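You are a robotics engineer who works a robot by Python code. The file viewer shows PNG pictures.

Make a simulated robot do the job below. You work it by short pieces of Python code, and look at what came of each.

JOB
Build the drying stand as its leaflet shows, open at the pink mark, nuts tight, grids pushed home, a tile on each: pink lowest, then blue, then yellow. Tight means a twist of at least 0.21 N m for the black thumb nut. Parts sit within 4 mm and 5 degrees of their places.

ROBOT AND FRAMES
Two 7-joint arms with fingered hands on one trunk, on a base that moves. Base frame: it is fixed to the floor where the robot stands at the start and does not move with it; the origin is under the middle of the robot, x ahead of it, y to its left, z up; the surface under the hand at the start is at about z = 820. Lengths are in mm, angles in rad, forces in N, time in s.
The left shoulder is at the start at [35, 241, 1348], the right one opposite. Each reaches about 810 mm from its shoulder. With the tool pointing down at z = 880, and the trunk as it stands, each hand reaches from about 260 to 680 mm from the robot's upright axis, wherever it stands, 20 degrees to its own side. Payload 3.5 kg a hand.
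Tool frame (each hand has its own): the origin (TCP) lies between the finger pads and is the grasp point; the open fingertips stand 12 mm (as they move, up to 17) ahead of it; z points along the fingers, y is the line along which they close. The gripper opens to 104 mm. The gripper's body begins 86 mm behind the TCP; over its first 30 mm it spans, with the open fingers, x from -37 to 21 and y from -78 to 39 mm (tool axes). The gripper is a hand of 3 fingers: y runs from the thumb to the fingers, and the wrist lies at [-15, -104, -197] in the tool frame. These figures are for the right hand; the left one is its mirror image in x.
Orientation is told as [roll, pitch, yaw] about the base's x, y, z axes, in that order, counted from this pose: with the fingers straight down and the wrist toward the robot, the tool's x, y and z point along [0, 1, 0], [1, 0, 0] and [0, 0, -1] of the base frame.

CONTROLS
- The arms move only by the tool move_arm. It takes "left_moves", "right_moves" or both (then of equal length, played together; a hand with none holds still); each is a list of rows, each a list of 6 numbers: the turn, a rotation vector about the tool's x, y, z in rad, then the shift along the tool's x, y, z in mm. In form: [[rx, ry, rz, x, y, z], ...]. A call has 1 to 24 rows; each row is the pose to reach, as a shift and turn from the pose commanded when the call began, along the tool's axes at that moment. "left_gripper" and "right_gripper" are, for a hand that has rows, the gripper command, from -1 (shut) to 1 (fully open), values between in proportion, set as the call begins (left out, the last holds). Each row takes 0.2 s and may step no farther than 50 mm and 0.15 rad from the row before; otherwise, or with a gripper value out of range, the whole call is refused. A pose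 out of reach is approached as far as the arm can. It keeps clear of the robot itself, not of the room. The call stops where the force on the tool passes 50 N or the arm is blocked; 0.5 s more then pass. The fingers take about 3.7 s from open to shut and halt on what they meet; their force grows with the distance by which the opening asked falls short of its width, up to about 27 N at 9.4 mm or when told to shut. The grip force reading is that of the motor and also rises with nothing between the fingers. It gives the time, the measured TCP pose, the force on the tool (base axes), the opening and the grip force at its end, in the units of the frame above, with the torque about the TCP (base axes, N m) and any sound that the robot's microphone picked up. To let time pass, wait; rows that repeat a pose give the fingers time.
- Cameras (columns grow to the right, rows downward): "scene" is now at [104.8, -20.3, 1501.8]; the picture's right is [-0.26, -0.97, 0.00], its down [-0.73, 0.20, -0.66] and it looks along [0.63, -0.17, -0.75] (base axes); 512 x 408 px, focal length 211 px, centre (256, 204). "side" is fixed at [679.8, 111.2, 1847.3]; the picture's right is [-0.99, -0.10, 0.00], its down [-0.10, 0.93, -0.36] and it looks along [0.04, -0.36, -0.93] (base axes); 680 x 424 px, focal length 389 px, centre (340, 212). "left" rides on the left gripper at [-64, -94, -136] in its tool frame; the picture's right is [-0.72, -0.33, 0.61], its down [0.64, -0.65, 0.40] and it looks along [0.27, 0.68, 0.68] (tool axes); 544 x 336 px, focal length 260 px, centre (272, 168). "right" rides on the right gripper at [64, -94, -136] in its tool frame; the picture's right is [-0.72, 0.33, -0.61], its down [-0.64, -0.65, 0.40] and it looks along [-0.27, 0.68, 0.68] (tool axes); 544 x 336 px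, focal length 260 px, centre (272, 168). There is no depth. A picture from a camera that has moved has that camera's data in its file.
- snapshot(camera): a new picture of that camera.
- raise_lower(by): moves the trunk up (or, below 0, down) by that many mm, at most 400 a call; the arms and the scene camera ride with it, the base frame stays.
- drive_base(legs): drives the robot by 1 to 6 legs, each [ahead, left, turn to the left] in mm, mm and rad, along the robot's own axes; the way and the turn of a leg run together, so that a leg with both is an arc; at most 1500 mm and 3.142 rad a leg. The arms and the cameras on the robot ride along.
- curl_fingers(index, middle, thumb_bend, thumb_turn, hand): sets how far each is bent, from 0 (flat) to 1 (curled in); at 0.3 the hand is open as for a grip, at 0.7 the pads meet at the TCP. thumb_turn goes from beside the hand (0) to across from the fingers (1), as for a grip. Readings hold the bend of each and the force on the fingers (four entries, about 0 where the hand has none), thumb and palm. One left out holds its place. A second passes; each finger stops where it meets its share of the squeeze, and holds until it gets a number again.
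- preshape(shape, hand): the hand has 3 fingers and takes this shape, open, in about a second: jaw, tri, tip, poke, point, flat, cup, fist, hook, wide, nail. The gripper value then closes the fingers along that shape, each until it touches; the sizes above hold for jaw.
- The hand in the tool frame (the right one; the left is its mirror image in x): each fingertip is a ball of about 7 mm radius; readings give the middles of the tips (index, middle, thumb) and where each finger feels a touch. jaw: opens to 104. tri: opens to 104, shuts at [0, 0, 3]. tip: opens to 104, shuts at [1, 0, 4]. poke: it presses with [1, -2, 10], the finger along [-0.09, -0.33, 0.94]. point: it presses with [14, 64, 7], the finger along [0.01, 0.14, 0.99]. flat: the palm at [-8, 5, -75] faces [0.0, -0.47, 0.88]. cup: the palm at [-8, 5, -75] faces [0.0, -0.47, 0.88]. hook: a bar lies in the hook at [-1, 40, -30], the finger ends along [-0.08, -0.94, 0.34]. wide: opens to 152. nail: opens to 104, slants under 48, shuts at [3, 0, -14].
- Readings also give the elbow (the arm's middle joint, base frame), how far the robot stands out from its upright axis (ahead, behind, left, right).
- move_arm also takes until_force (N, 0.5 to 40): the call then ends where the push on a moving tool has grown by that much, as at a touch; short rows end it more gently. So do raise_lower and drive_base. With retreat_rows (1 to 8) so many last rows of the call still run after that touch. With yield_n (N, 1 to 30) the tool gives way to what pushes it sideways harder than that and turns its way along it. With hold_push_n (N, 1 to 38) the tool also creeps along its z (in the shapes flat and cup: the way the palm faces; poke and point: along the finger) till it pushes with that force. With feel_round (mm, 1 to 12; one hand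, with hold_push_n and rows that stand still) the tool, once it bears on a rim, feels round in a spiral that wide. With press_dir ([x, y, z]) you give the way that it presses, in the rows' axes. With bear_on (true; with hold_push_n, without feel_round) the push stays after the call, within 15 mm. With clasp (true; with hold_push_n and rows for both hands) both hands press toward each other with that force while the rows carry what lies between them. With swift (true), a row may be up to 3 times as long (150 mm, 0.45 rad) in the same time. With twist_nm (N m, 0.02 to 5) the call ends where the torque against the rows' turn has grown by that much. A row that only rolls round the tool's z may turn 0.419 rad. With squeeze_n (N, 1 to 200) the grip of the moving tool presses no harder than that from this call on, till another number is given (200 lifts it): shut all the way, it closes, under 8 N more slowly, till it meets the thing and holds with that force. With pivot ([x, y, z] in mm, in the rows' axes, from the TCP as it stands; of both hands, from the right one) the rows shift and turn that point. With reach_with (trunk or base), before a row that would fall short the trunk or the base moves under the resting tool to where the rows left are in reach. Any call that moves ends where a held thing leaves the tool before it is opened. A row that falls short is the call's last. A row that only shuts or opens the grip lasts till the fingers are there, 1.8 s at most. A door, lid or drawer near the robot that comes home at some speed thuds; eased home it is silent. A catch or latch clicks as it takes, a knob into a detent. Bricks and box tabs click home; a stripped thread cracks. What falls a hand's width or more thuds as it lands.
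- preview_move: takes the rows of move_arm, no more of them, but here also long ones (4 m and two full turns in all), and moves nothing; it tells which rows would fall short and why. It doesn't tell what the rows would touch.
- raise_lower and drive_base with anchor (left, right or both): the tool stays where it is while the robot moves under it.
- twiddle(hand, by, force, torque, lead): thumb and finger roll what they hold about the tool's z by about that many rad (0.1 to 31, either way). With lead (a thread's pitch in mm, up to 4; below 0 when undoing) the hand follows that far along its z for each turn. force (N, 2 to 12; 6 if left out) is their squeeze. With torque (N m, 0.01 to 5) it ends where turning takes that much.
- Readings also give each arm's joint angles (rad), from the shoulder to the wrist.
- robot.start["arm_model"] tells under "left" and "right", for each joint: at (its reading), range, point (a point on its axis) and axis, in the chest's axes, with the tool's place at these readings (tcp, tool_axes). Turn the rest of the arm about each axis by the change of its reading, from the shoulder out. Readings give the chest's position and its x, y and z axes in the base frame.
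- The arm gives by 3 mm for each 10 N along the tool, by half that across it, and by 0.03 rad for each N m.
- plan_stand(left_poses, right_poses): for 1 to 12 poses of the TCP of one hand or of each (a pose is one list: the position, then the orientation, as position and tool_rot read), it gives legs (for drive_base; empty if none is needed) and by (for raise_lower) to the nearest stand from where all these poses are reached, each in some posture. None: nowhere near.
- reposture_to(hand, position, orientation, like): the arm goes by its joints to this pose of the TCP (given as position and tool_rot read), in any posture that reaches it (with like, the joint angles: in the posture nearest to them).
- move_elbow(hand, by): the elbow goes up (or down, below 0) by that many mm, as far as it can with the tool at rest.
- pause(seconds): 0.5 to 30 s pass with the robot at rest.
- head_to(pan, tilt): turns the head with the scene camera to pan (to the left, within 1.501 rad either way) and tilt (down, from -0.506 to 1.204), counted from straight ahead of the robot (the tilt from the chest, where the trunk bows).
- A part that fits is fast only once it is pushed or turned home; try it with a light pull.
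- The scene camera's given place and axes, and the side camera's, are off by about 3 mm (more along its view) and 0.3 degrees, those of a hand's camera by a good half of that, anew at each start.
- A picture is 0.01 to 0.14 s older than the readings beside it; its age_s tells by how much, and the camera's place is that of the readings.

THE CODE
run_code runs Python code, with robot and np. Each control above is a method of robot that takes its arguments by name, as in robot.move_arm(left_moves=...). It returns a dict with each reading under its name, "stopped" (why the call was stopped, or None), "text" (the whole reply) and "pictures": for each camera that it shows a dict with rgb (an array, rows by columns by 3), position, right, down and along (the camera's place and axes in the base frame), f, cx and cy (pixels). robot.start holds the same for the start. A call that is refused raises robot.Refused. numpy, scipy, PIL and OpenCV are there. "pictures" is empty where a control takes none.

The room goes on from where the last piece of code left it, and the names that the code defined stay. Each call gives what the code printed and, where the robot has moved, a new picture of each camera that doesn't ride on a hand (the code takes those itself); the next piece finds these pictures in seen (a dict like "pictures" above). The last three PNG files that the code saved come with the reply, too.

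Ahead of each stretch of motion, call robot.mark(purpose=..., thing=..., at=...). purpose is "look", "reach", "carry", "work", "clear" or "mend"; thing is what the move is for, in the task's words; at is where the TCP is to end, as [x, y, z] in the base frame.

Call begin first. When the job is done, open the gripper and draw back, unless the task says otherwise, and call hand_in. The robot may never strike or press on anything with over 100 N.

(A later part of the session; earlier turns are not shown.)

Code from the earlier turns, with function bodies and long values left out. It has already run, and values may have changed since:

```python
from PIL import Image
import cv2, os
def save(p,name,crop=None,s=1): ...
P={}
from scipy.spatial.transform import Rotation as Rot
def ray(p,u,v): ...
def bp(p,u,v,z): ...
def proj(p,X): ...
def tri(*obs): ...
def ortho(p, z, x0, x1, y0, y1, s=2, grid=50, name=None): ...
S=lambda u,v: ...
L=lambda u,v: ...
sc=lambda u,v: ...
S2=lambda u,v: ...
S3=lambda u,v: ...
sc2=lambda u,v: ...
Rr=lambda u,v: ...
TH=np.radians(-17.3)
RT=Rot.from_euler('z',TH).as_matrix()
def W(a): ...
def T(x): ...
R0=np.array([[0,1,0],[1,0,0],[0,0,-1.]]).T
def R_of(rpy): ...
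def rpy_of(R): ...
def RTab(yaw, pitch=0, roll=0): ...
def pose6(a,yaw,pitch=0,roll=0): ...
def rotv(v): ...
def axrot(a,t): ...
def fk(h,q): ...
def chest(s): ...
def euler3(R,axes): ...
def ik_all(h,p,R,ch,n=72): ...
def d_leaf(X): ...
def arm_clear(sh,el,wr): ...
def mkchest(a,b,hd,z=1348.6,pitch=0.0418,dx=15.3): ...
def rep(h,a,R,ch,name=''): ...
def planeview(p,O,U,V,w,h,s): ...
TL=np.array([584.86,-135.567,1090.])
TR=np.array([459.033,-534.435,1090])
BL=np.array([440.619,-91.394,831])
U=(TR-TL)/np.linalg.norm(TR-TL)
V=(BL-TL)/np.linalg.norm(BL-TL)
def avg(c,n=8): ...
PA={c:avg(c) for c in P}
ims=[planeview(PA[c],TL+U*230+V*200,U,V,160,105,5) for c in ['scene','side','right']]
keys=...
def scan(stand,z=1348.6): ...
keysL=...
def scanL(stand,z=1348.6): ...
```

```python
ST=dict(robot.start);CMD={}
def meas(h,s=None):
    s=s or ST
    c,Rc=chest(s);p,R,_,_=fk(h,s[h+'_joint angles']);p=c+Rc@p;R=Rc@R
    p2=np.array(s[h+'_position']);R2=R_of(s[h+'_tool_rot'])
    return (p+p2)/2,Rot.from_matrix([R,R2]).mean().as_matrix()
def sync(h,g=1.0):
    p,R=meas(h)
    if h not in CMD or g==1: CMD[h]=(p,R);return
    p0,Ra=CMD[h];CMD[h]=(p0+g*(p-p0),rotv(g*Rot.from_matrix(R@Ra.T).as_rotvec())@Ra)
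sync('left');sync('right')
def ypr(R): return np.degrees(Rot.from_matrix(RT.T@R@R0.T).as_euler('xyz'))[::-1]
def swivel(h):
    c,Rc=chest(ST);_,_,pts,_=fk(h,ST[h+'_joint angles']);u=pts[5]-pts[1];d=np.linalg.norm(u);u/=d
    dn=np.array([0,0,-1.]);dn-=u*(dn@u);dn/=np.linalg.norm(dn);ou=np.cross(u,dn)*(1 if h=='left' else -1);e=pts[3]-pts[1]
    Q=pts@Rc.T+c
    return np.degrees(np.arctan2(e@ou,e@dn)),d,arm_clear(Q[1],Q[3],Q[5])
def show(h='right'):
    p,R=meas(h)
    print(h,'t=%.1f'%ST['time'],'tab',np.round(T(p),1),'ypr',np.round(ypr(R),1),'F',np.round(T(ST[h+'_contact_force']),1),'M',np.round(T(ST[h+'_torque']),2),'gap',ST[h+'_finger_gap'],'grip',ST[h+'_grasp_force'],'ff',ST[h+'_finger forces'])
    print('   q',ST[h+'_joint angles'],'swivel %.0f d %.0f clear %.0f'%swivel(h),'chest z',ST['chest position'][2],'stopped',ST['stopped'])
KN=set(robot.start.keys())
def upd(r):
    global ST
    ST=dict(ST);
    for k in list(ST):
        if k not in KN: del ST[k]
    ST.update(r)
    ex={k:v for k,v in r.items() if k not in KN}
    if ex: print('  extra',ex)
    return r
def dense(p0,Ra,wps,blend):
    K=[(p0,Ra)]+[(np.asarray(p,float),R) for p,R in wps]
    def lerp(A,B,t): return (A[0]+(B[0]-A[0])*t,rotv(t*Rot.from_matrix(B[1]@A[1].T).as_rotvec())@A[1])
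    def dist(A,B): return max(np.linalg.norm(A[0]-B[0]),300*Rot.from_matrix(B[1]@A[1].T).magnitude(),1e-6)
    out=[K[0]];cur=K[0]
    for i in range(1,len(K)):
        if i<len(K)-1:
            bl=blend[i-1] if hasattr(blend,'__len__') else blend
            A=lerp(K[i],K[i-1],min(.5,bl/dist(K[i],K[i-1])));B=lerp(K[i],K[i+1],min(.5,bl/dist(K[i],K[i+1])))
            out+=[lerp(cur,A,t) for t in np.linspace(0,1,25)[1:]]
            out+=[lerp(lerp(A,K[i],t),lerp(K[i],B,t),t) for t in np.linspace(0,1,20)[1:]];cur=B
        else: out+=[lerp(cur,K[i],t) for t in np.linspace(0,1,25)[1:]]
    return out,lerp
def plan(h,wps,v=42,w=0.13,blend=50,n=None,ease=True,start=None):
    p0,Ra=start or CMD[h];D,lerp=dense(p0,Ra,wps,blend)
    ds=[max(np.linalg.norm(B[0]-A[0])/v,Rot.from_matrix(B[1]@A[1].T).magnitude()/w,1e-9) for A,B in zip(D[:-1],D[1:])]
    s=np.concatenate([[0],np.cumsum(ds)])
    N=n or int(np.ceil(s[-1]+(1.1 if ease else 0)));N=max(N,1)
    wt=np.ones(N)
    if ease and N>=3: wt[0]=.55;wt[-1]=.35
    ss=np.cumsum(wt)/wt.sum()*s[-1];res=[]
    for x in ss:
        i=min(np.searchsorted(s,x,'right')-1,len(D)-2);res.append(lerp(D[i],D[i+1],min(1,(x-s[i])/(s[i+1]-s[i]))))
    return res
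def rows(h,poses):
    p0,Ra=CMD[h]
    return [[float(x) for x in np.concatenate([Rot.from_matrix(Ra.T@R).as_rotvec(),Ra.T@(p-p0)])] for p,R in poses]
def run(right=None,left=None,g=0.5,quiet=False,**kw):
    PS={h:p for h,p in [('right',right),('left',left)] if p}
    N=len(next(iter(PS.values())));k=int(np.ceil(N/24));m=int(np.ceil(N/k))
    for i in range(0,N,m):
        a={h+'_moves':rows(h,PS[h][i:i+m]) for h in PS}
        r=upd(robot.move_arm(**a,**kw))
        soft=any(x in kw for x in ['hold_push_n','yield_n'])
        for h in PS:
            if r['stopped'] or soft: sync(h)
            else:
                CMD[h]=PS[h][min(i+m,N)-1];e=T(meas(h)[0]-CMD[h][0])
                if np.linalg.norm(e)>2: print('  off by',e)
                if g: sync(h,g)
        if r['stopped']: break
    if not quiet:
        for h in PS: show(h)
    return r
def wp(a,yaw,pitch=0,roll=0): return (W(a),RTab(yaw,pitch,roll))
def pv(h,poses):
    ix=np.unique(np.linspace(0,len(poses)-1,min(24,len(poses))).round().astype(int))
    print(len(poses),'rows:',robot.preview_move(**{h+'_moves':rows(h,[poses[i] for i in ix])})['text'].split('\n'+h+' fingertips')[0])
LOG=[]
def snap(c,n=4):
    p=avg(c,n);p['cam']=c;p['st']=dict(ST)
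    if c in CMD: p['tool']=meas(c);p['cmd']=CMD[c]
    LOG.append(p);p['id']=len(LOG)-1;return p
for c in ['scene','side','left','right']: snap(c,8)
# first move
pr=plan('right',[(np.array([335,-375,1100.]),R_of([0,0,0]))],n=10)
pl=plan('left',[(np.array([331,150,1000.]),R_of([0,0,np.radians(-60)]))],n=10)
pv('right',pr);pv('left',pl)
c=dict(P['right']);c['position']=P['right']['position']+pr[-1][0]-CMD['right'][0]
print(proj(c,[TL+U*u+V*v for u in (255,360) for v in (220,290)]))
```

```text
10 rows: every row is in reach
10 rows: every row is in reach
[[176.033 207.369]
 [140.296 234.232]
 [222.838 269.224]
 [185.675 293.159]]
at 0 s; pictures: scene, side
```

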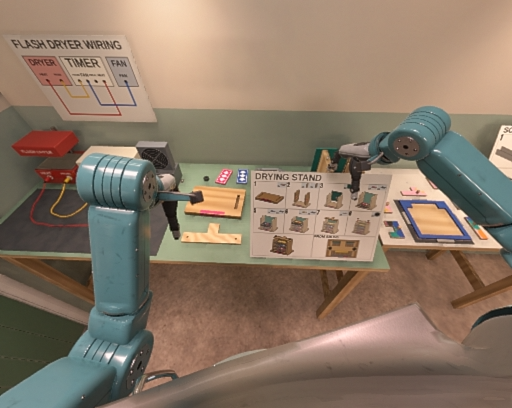

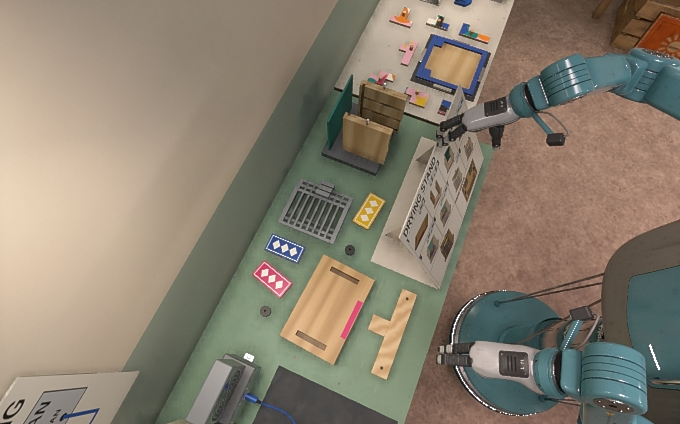

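```python
tgt=np.array([335,-405,1105.])
c['position']=P['right']['position']+tgt-CMD['right'][0]
print(proj(c,[TL+U*u+V*v for u in (255,360) for v in (220,290)]))
pr=plan('right',[(tgt,R_of([0,0,0]))],n=9)
pl=plan('left',[(np.array([331,150,1000.]),R_of([0,0,np.radians(-60)]))],n=9)
robot.mark(purpose='look',thing='leaflet',at=tgt.tolist())
r=run(right=pr,left=pl)
pR=snap('right',8);pL=snap('left',4)
Image.fromarray(planeview(pR,TL+U*230+V*200,U,V,160,105,8)).save('a.png')
Image.fromarray(planeview(pR,TL,U,V,420,300,4)).save('b.png')
save(pL,'c.png',None,2)
```

```text
[[156.082 194.865]
 [120.727 222.605]
 [203.808 257.73 ]
 [166.965 282.45 ]]
  extra {"left joints allow a turn about the tool's z of": [3.665, -1.571], "right joints allow a turn about the tool's z of": [1.047, -3.665]}
right t=2.2 tab [ 439.9 -288.1 1105.6] ypr [17.4 -0.1  0. ] F [-1.5 -0.6 -0.1] M [ 0.02 -0.   -0.05] gap 103.6 grip 0.0 ff [0.1, 0.0, 0.0, 0.0, 0.0, 0.0]
   q [-0.415, 0.941, 0.632, 2.382, 0.981, -1.414, 0.358] swivel 57 d 269 clear 269 chest z 1348.9 stopped None
left t=2.2 tab [272.  240.  999.7] ypr [-42.5   0.   -0.1] F [-1.   0.7  0.3] M [ 0.03 -0.03 -0.01] gap 103.5 grip 0.0 ff [0.0, 0.1, 0.0, 0.0, 0.0, 0.0]
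   q [0.119, 0.588, -0.354, 2.267, 0.862, -1.415, -0.312] swivel 39 d 298 clear 420 chest z 1348.9 stopped None
at 2 s; pictures: scene, side, a.png, b.png, c.png
```

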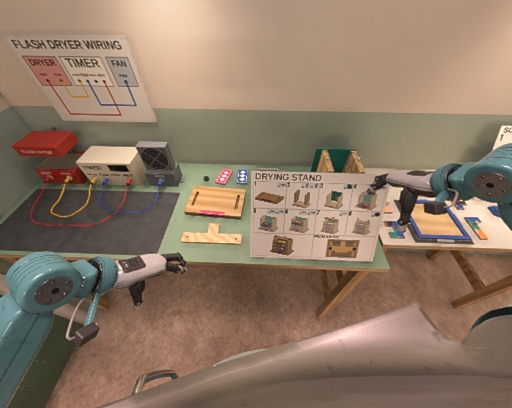

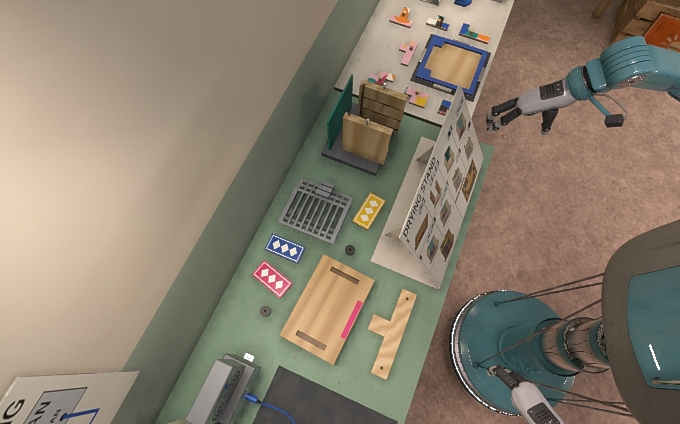

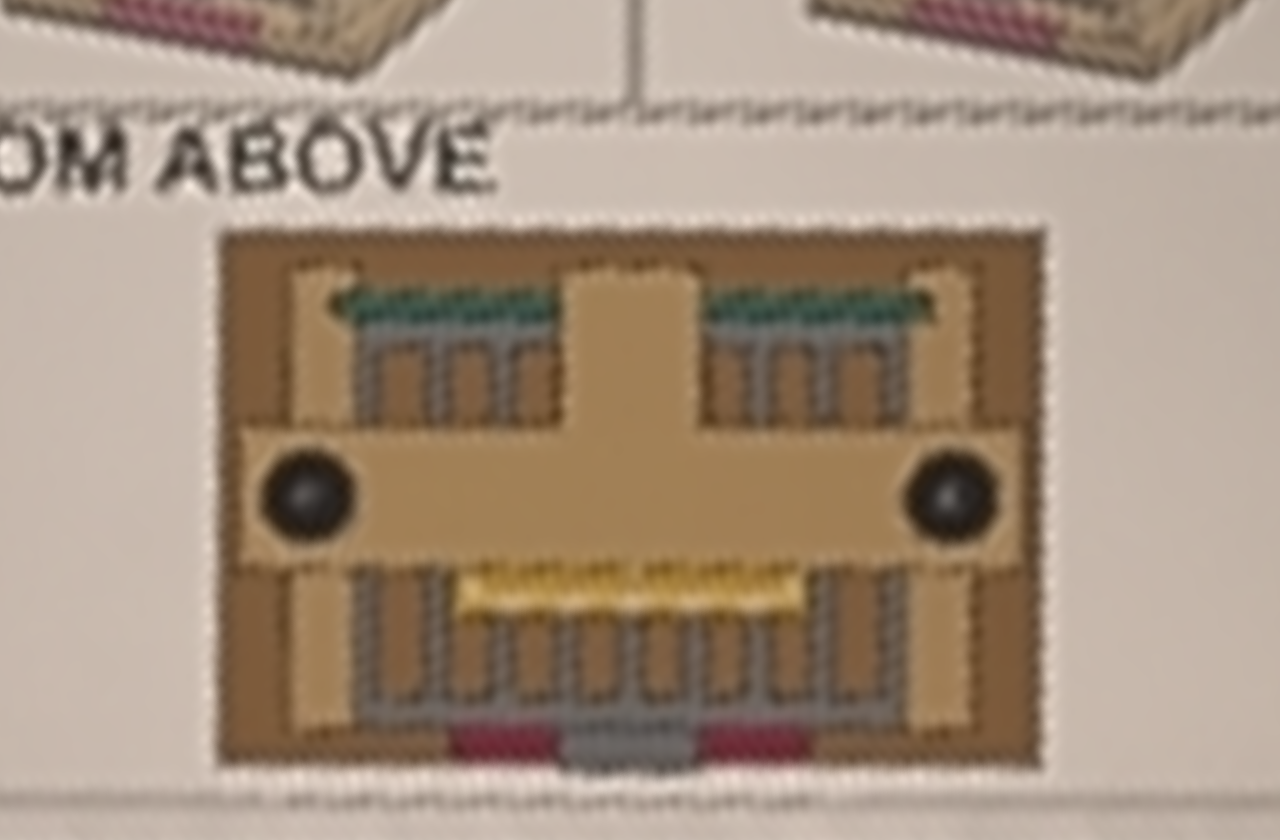

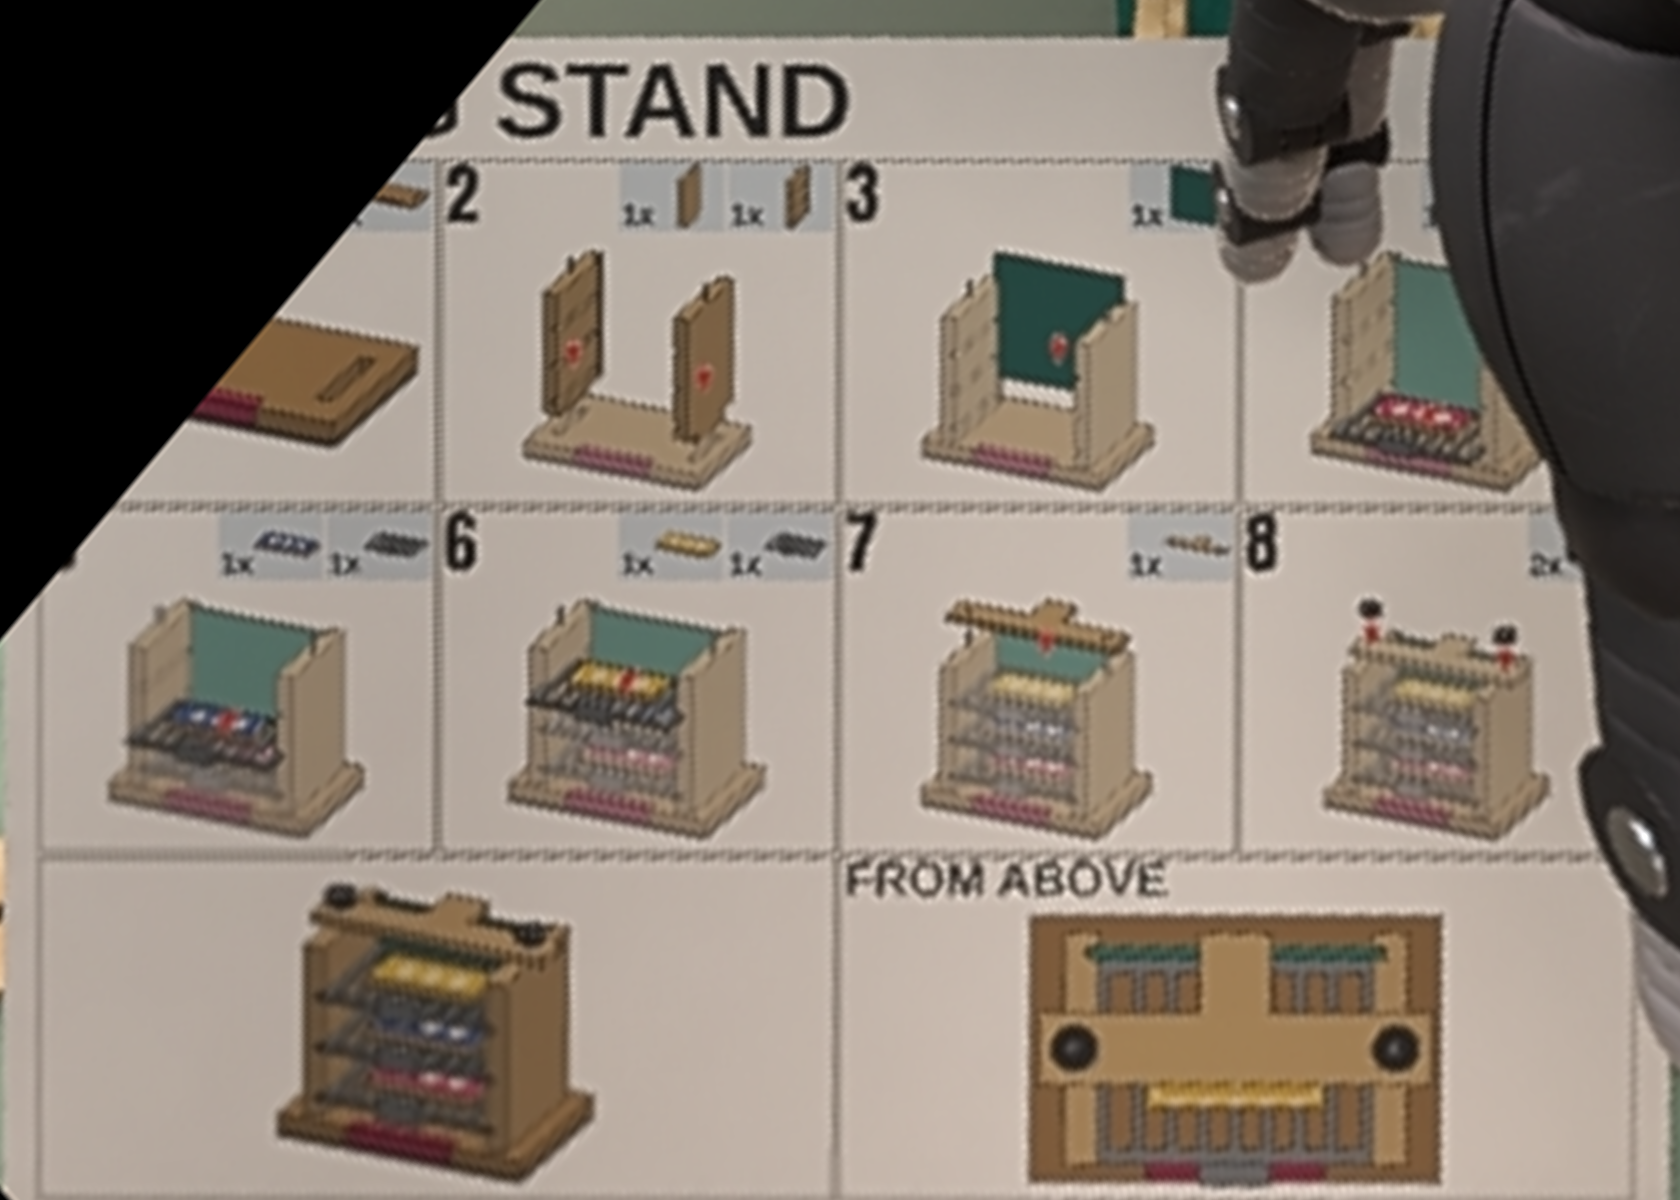

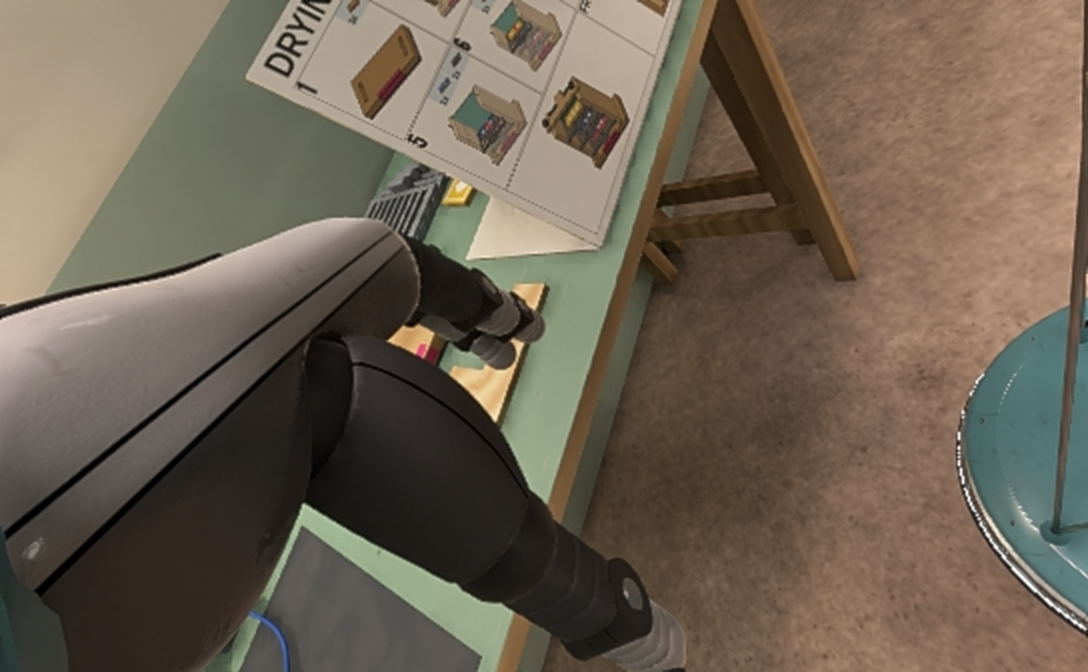

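```python
ps=snap('side');pc=snap('scene')
save(ps,'a.png',(440,260,640,424),6)
print(tri((pL,1055/2,532/2),(ps,480,366)))
def plane(p,a,b):
    o,d1=ray(p,*a);_,d2=ray(p,*b);n=np.cross(d1,d2);return n/np.linalg.norm(n),o
n1,o1=plane(pL,(1058/2,520/2),(1085/2,0));n2,o2=plane(ps,(520,342.5),(600,300.5))
for z in [200,800,1100]: print(np.linalg.solve(np.array([n1,n2,[0,0,1]]),[n1@o1,n2@o2,z]))
save(pc,'b.png',(295,135,375,185),14)
```

```text
(array([159.991,  75.015, 283.459]), [4.409878436279514, 4.409878436279563])
[155.163  74.578 200.   ]
[145.121 -31.122 800.   ]
[ 140.1    -83.972 1100.   ]
at 2 s; pictures: a.png, b.png
```

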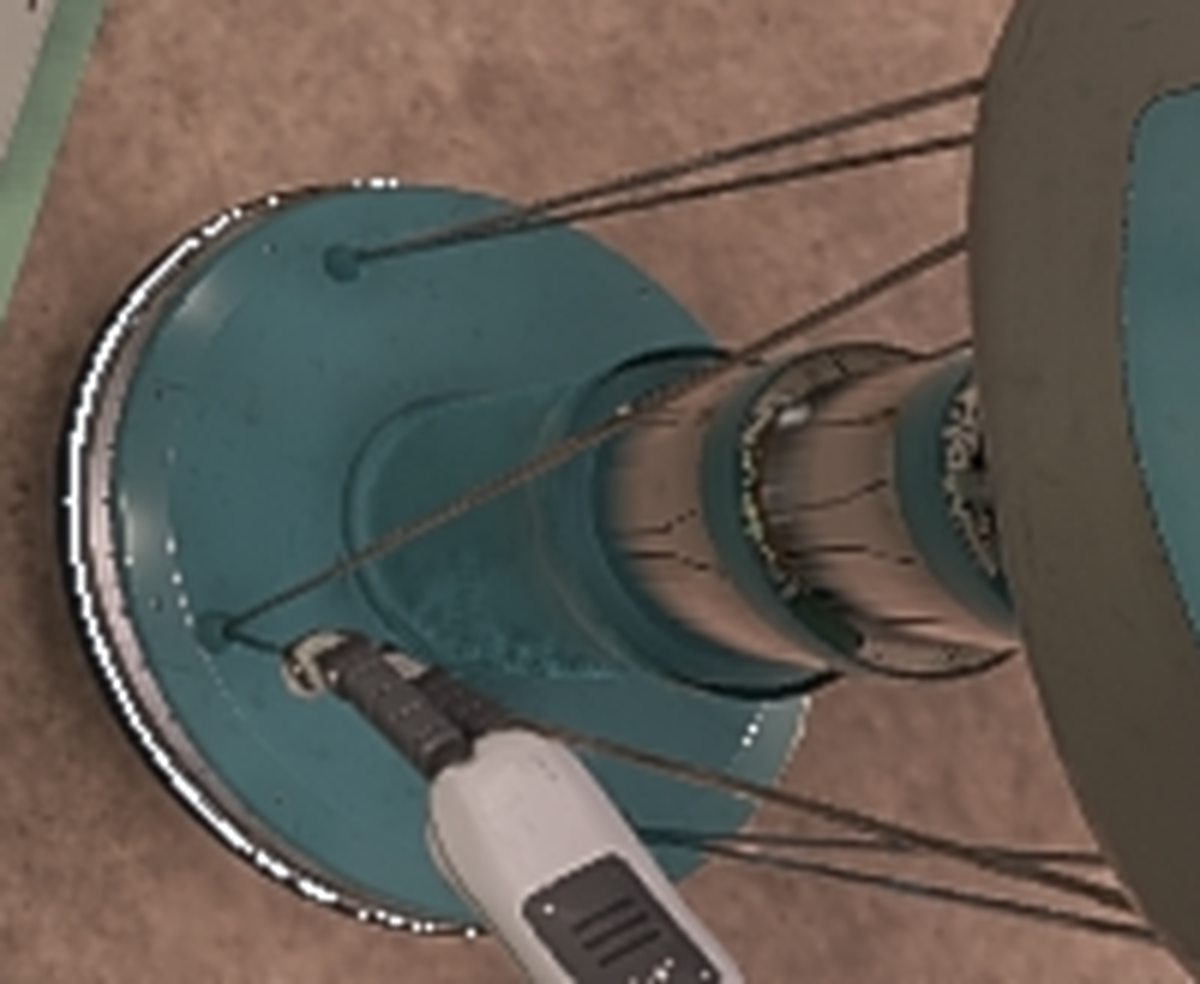

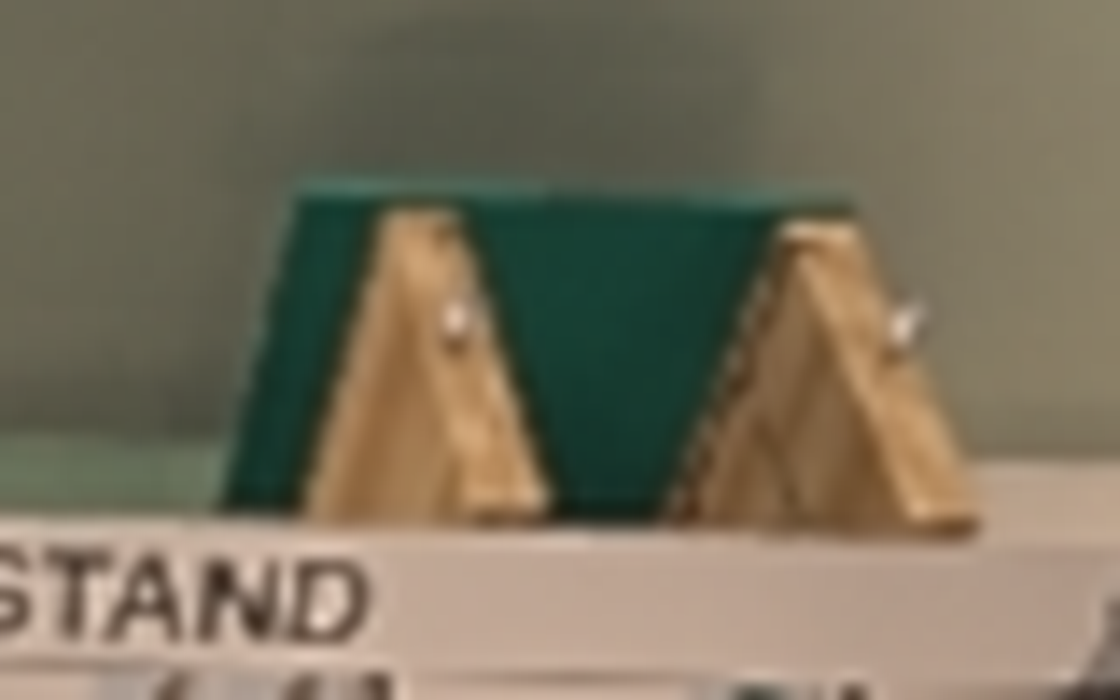

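```python
for a in [[-1000,-192,822],[-1200,-192,822]]:
    r=robot.plan_stand(right_poses=[pose6(a,77+180)]);print(a,r['text'])
for a in [[1050,192,1000],[1100,192,1000],[950,0,900]]:
    r=robot.plan_stand(right_poses=[pose6(a,0)]);print(a,r['text'])
c3=lambda u,v:(pc,295+u/14,135+v/14)
for n,a,b in [('studL base',(458,342),(540,515)),('studR base',(893,355),(675,228)),('L bl',(385,212),(347,457)),('L fl',(462,508),(727,600)),('L fr',(552,510),(745,553)),('R fl',(905,522),(848,325)),('R fr',(985,522),(862,282)),('R bl',(780,222),(482,192)),('B l',(297,186),(225,492)),('B r',(858,198),(418,115))]:
    X,e=tri(c3(*a),S3(*b));print(n,T(X),e[0])
for stand in [(255,80,35),(255,100,40),(270,100,35)]:
    scan(stand)
```

```text
[-1000, -192, 822] legs: [[-675.0, 300.0, 0.0]]
by: -100.0
[-1200, -192, 822] legs: [[-900.0, 375.0, 0.0]]
by: 0.0
[1050, 192, 1000] legs: [[375.0, 75.0, 0.0], [0.0, 0.0, 0.262]]
by: -100.0
[1100, 192, 1000] legs: [[375.0, 75.0, 0.0], [0.0, 0.0, 0.524]]
by: -100.0
[950, 0, 900] legs: [[300.0, 0.0, 0.0]]
by: -200.0
studL base [ 773.552 -236.182 1007.307] 0.5192515264880644
studR base [ 773.554 -354.924 1007.345] 1.0169814401419004
L bl [ 837.945 -229.898 1006.056] 2.014965180558448
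L fl [ 707.838 -228.156 1005.54 ] 2.203101645141798
L fr [ 709.272 -250.362 1003.185] 0.2830643268275597
R fl [ 708.396 -342.163 1004.066] 2.1731446021453045
R fr [ 710.242 -362.65  1002.471] 1.081424301672123
R bl [ 837.446 -342.473 1006.26 ] 2.3820285665404666
B l [ 873.389 -212.928  990.033] 1.4613974736463293
B r [ 874.669 -379.267  988.91 ] 0.8141448237649175
(255, 80, 35) 1348.6 pkR:565/all pkL:494/!29-40 plR:348/!0-59 plL:446/!0-49 pkB:457/!0-49 plB:408/!0-59 pkG:549/!0-80 pkG3:560/!0-80 preG:418/!69-80 homeG:424/!20-90 tile:437/!9-90 pink:572/!0-59 blue:575/!0-49 yel:503/!49-80 yel2:439/!0-120 nutR:468/!0-80 nutL:far bar:427/!20-90
(255, 100, 40) 1348.6 pkR:580/all pkL:504/!40-40 plR:328/!0-59 plL:414/!0-49 pkB:464/!0-49 plB:376/!0-59 pkG:545/!0-80 pkG3:558/!0-80 preG:395/!80-80 homeG:397/!20-90 tile:409/!9-90 pink:550/!0-59 blue:558/!0-59 yel:493/!49-80 yel2:440/none nutR:456/!0-80 nutL:579/!0-29 bar:406/!20-80
(270, 100, 35) 1348.6 pkR:569/all pkL:494/!40-40 plR:331/!0-59 plL:423/!0-49 pkB:456/!0-49 plB:386/!0-49 pkG:541/!0-80 pkG3:554/!0-80 preG:405/!80-80 homeG:407/!20-90 tile:419/!9-90 pink:555/!0-59 blue:560/!0-59 yel:492/!49-80 yel2:435/!0-120 nutR:457/!0-80 nutL:far bar:415/!20-90
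at 2 s; pictures: scene, side
```

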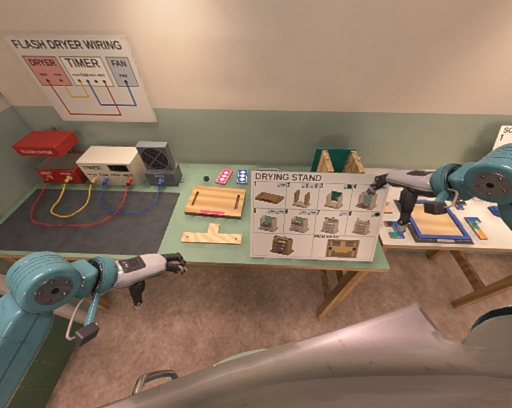

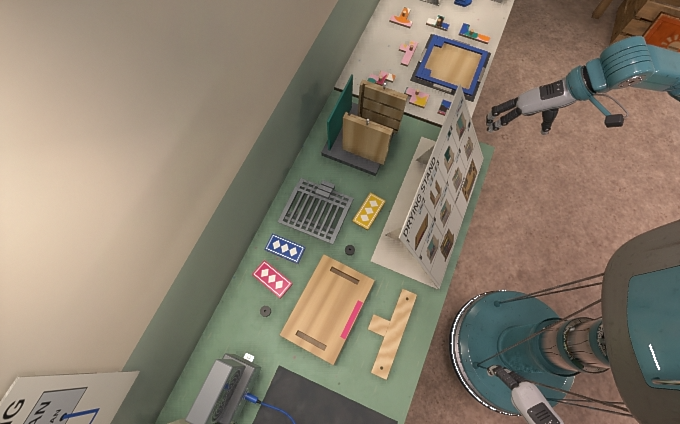

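```python
def gcmd(mm): return float(2*mm/104-1)
hd=np.radians(37);th=hd+TH
rel=Rot.from_euler('z',-hd).apply(np.array([773-260,-245-95,1150.]))
print(rel)
robot.mark(purpose='reach',thing='left side panel',at=W([773,-240,980]).tolist())
pr=plan('right',[(rel,R_of([0,0,np.radians(53)]))])
pv('right',pr)
r=run(right=pr,right_gripper=gcmd(56))
print(r['right_elbow'])
```

```text
[ 205.083 -580.267 1150.   ]
9 rows: every row is in reach
  extra {"right joints allow a turn about the tool's z of": [2.618, -0.698]}
  off by [-0.402 -0.254  2.222]
right t=4.5 tab [ 368.  -493.3 1152.2] ypr [70.4 -0.3 -0.1] F [-0.6  0.8 -0.1] M [-0.02  0.03  0.02] gap 54.5 grip 0.1 ff [0.0, 0.0, 0.0, 0.0, 0.0, 0.0]
   q [-0.74, 1.026, 1.297, 1.585, 1.843, -1.843, -1.25] swivel 55 d 448 clear 363 chest z 1348.0 stopped None
[-52.6, -512.7, 1248.7]
at 5 s; pictures: scene, side
```

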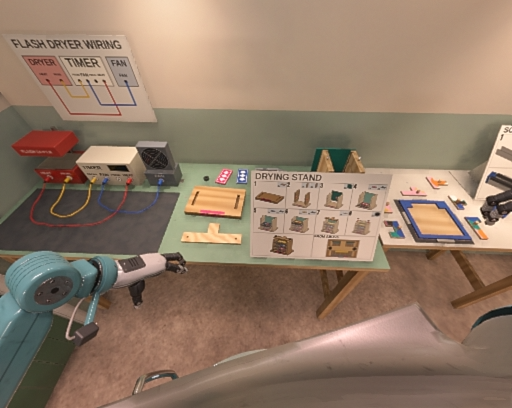

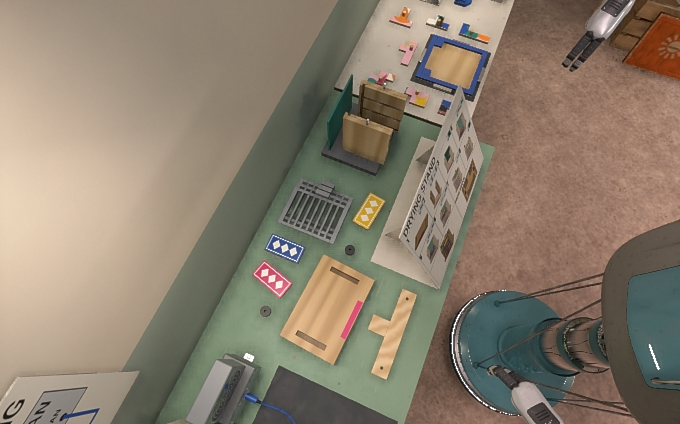

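```python
snap('right');snap('scene')
Vm=np.array([[np.sin(th)/th,-(1-np.cos(th))/th],[(1-np.cos(th))/th,np.sin(th)/th]])
leg=np.linalg.solve(Vm,W([260,95,0])[:2]);print(leg)
r=upd(robot.drive_base(legs=[[float(leg[0]),float(leg[1]),float(th)]]))
KN|={"left joints allow a turn about the tool's z of","right joints allow a turn about the tool's z of"}
sync('left');sync('right');show('right');show('left');print(r['robot x, y, heading'],r['chest position'])
pR=snap('right');pL=snap('left');pc=snap('scene');ps=snap('side')
save(pR,'a.png',None,2.5);save(pL,'b.png',None,2.5)
```

```text
[276.06 -34.28]
right t=6.8 tab [ 777.9 -239.7 1151.8] ypr [90.1 -0.2 -0.1] F [-0.4 -0.8 -0.3] M [-0.03  0.01 -0.03] gap 54.5 grip 0.0 ff [0.0, 0.1, 0.0, 0.0, 0.1, 0.1]
   q [-0.74, 1.026, 1.299, 1.588, 1.841, -1.843, -1.246] swivel 55 d 448 clear 101 chest z 1348.3 stopped None
left t=6.8 tab [438.9 416.7 998.9] ypr [-22.5   0.1  -0.1] F [-0.1 -0.1  0.3] M [-0.03  0.   -0.01] gap 103.5 grip 0.0 ff [0.0, 0.0, 0.1, 0.0, 0.0, 0.1]
   q [0.122, 0.588, -0.354, 2.269, 0.86, -1.419, -0.307] swivel 39 d 298 clear 443 chest z 1348.3 stopped None
[281.2, 13.5, 0.347] [295.6, 19.9, 1348.3]
at 7 s; pictures: scene, side, a.png, b.png
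```

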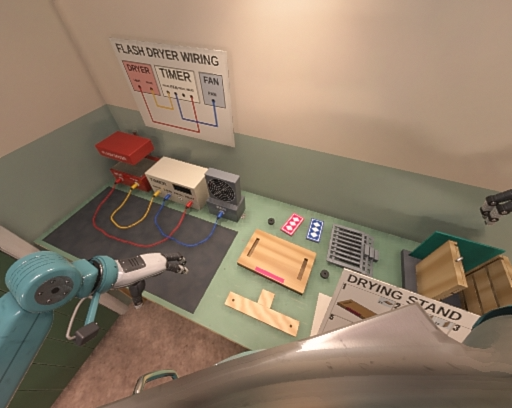

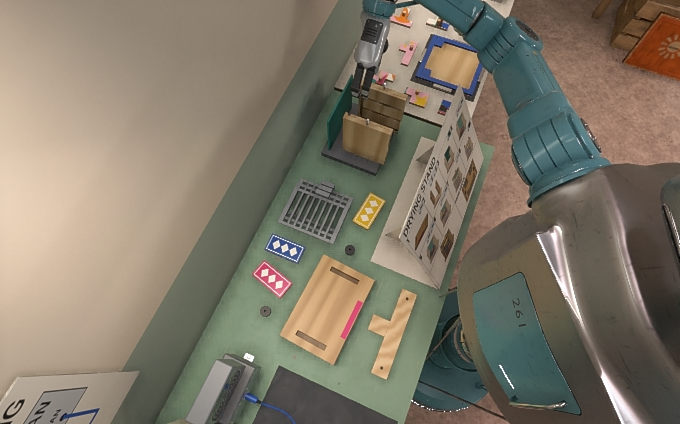

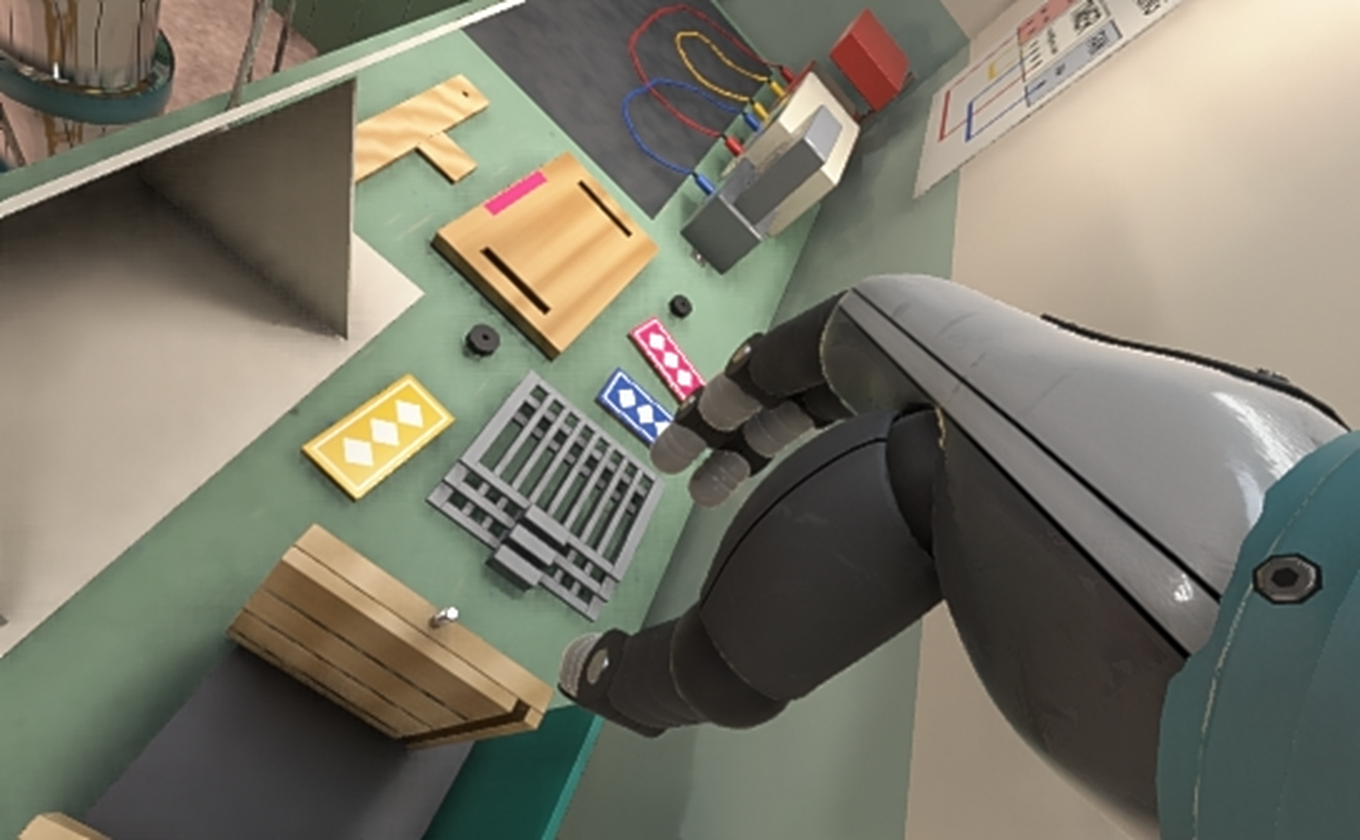

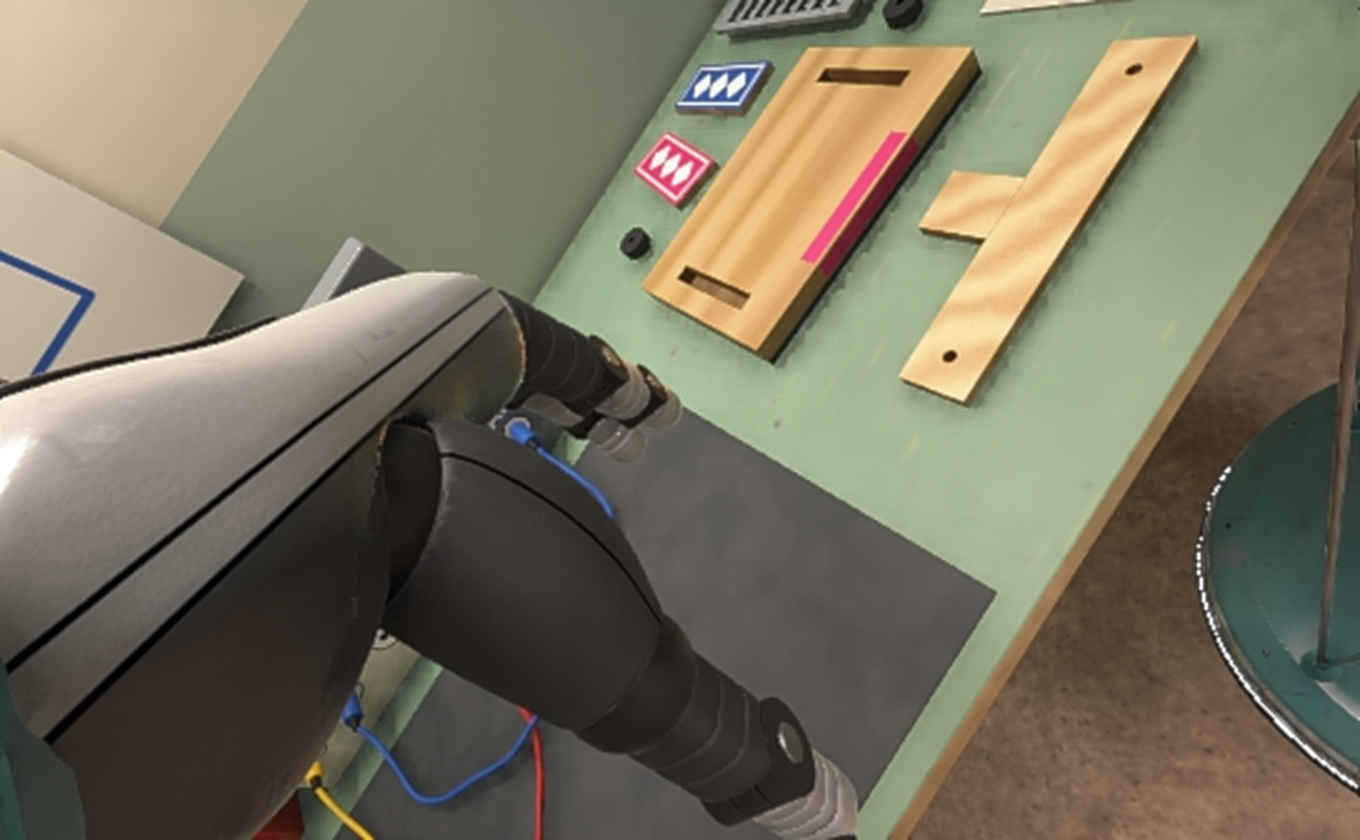

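```python
save(pR,'a.png',(160,120,280,255),9)
save(pR,'b.png',(80,195,250,336),8)
print([(p['id'],p['cam']) for p in LOG])
R2=lambda u,v:(pR,u/2.5,v/2.5);L2=lambda u,v:(pL,u/2.5,v/2.5)
for n,o in [('FL',[S(470,997),L(608,343),R2(568,152),L2(757,353)]),('FR',[S(675,577),L(849,256),R2(436,232),L2(972,46)]),('BR',[S(420,449),L(792,135),R2(561,351),L2(808,47)]),('BL',[S(200,849),L(594,239),R2(658,248),L2(643,287)]),
 ('holeL',[S(708,1015),L(671,435),R2(466,94),L2(949,356)]),('mat',[S(197,1002),L(563,290),R2(653,219)]),('foot',[S(654,481),L(896,207),R2(424,293)]),('nutR',[S(549,422),L(866,148),R2(484,338)]),('nutL',[S(126,730),R2(682,304),L2(633,241)]),
 ('yel',[S(640,325),R2(410,374)]),('yel2',[S(655,138),R2(358,497)]),('grid',[S(465,396),R2(532,371),L(838,118)]),('sideFL',[S3(727,600),R2(316,523)]),('sideBL',[S3(347,457),R2(553,689)]),('studtop',[S3(544,478),R2(452,613)])]:
    X,e=tri(*o);print(n,T(X),np.round(e,1))
```

```text
[(0, 'scene'), (1, 'side'), (2, 'left'), (3, 'right'), (4, 'right'), (5, 'left'), (6, 'side'), (7, 'scene'), (8, 'right'), (9, 'scene'), (10, 'right'), (11, 'left'), (12, 'scene'), (13, 'side')]
FL [626.102 321.87  835.965] [3.2 0.6 2.1 2.8]
FR [606.358  91.07  836.372] [4.3 7.8 3.3 2.7]
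BR [756.517  80.79  838.926] [3.8 4.2 2.5 0.9]
BL [773.522 310.626 837.712] [4.3 0.9 3.2 0.9]
holeL [514.138 282.902 824.355] [3.9 3.7 2.8 1.4]
mat [747.157 376.186 817.343] [3.6 2.8 1.6]
foot [636.551  43.453 820.334] [3.3 3.8 2.6]
nutR [699.296  38.252 832.797] [4.1 3.5 2.8]
nutL [835.299 273.171 831.818] [3.8 3.3 1. ]
yel [677.474 -33.287 832.06 ] [1.3 1.3]
yel2 [ 710.666 -138.554  837.507] [1.3 1.3]
grid [747.302  42.804 834.927] [3.2 2.7 3.7]
sideFL [ 707.368 -230.545 1006.027] [0.8 0.8]
sideBL [ 834.341 -231.311 1005.301] [4.2 4.2]
studtop [ 771.149 -236.469 1025.502] [2.7 2.7]
at 7 s; pictures: a.png, b.png
```

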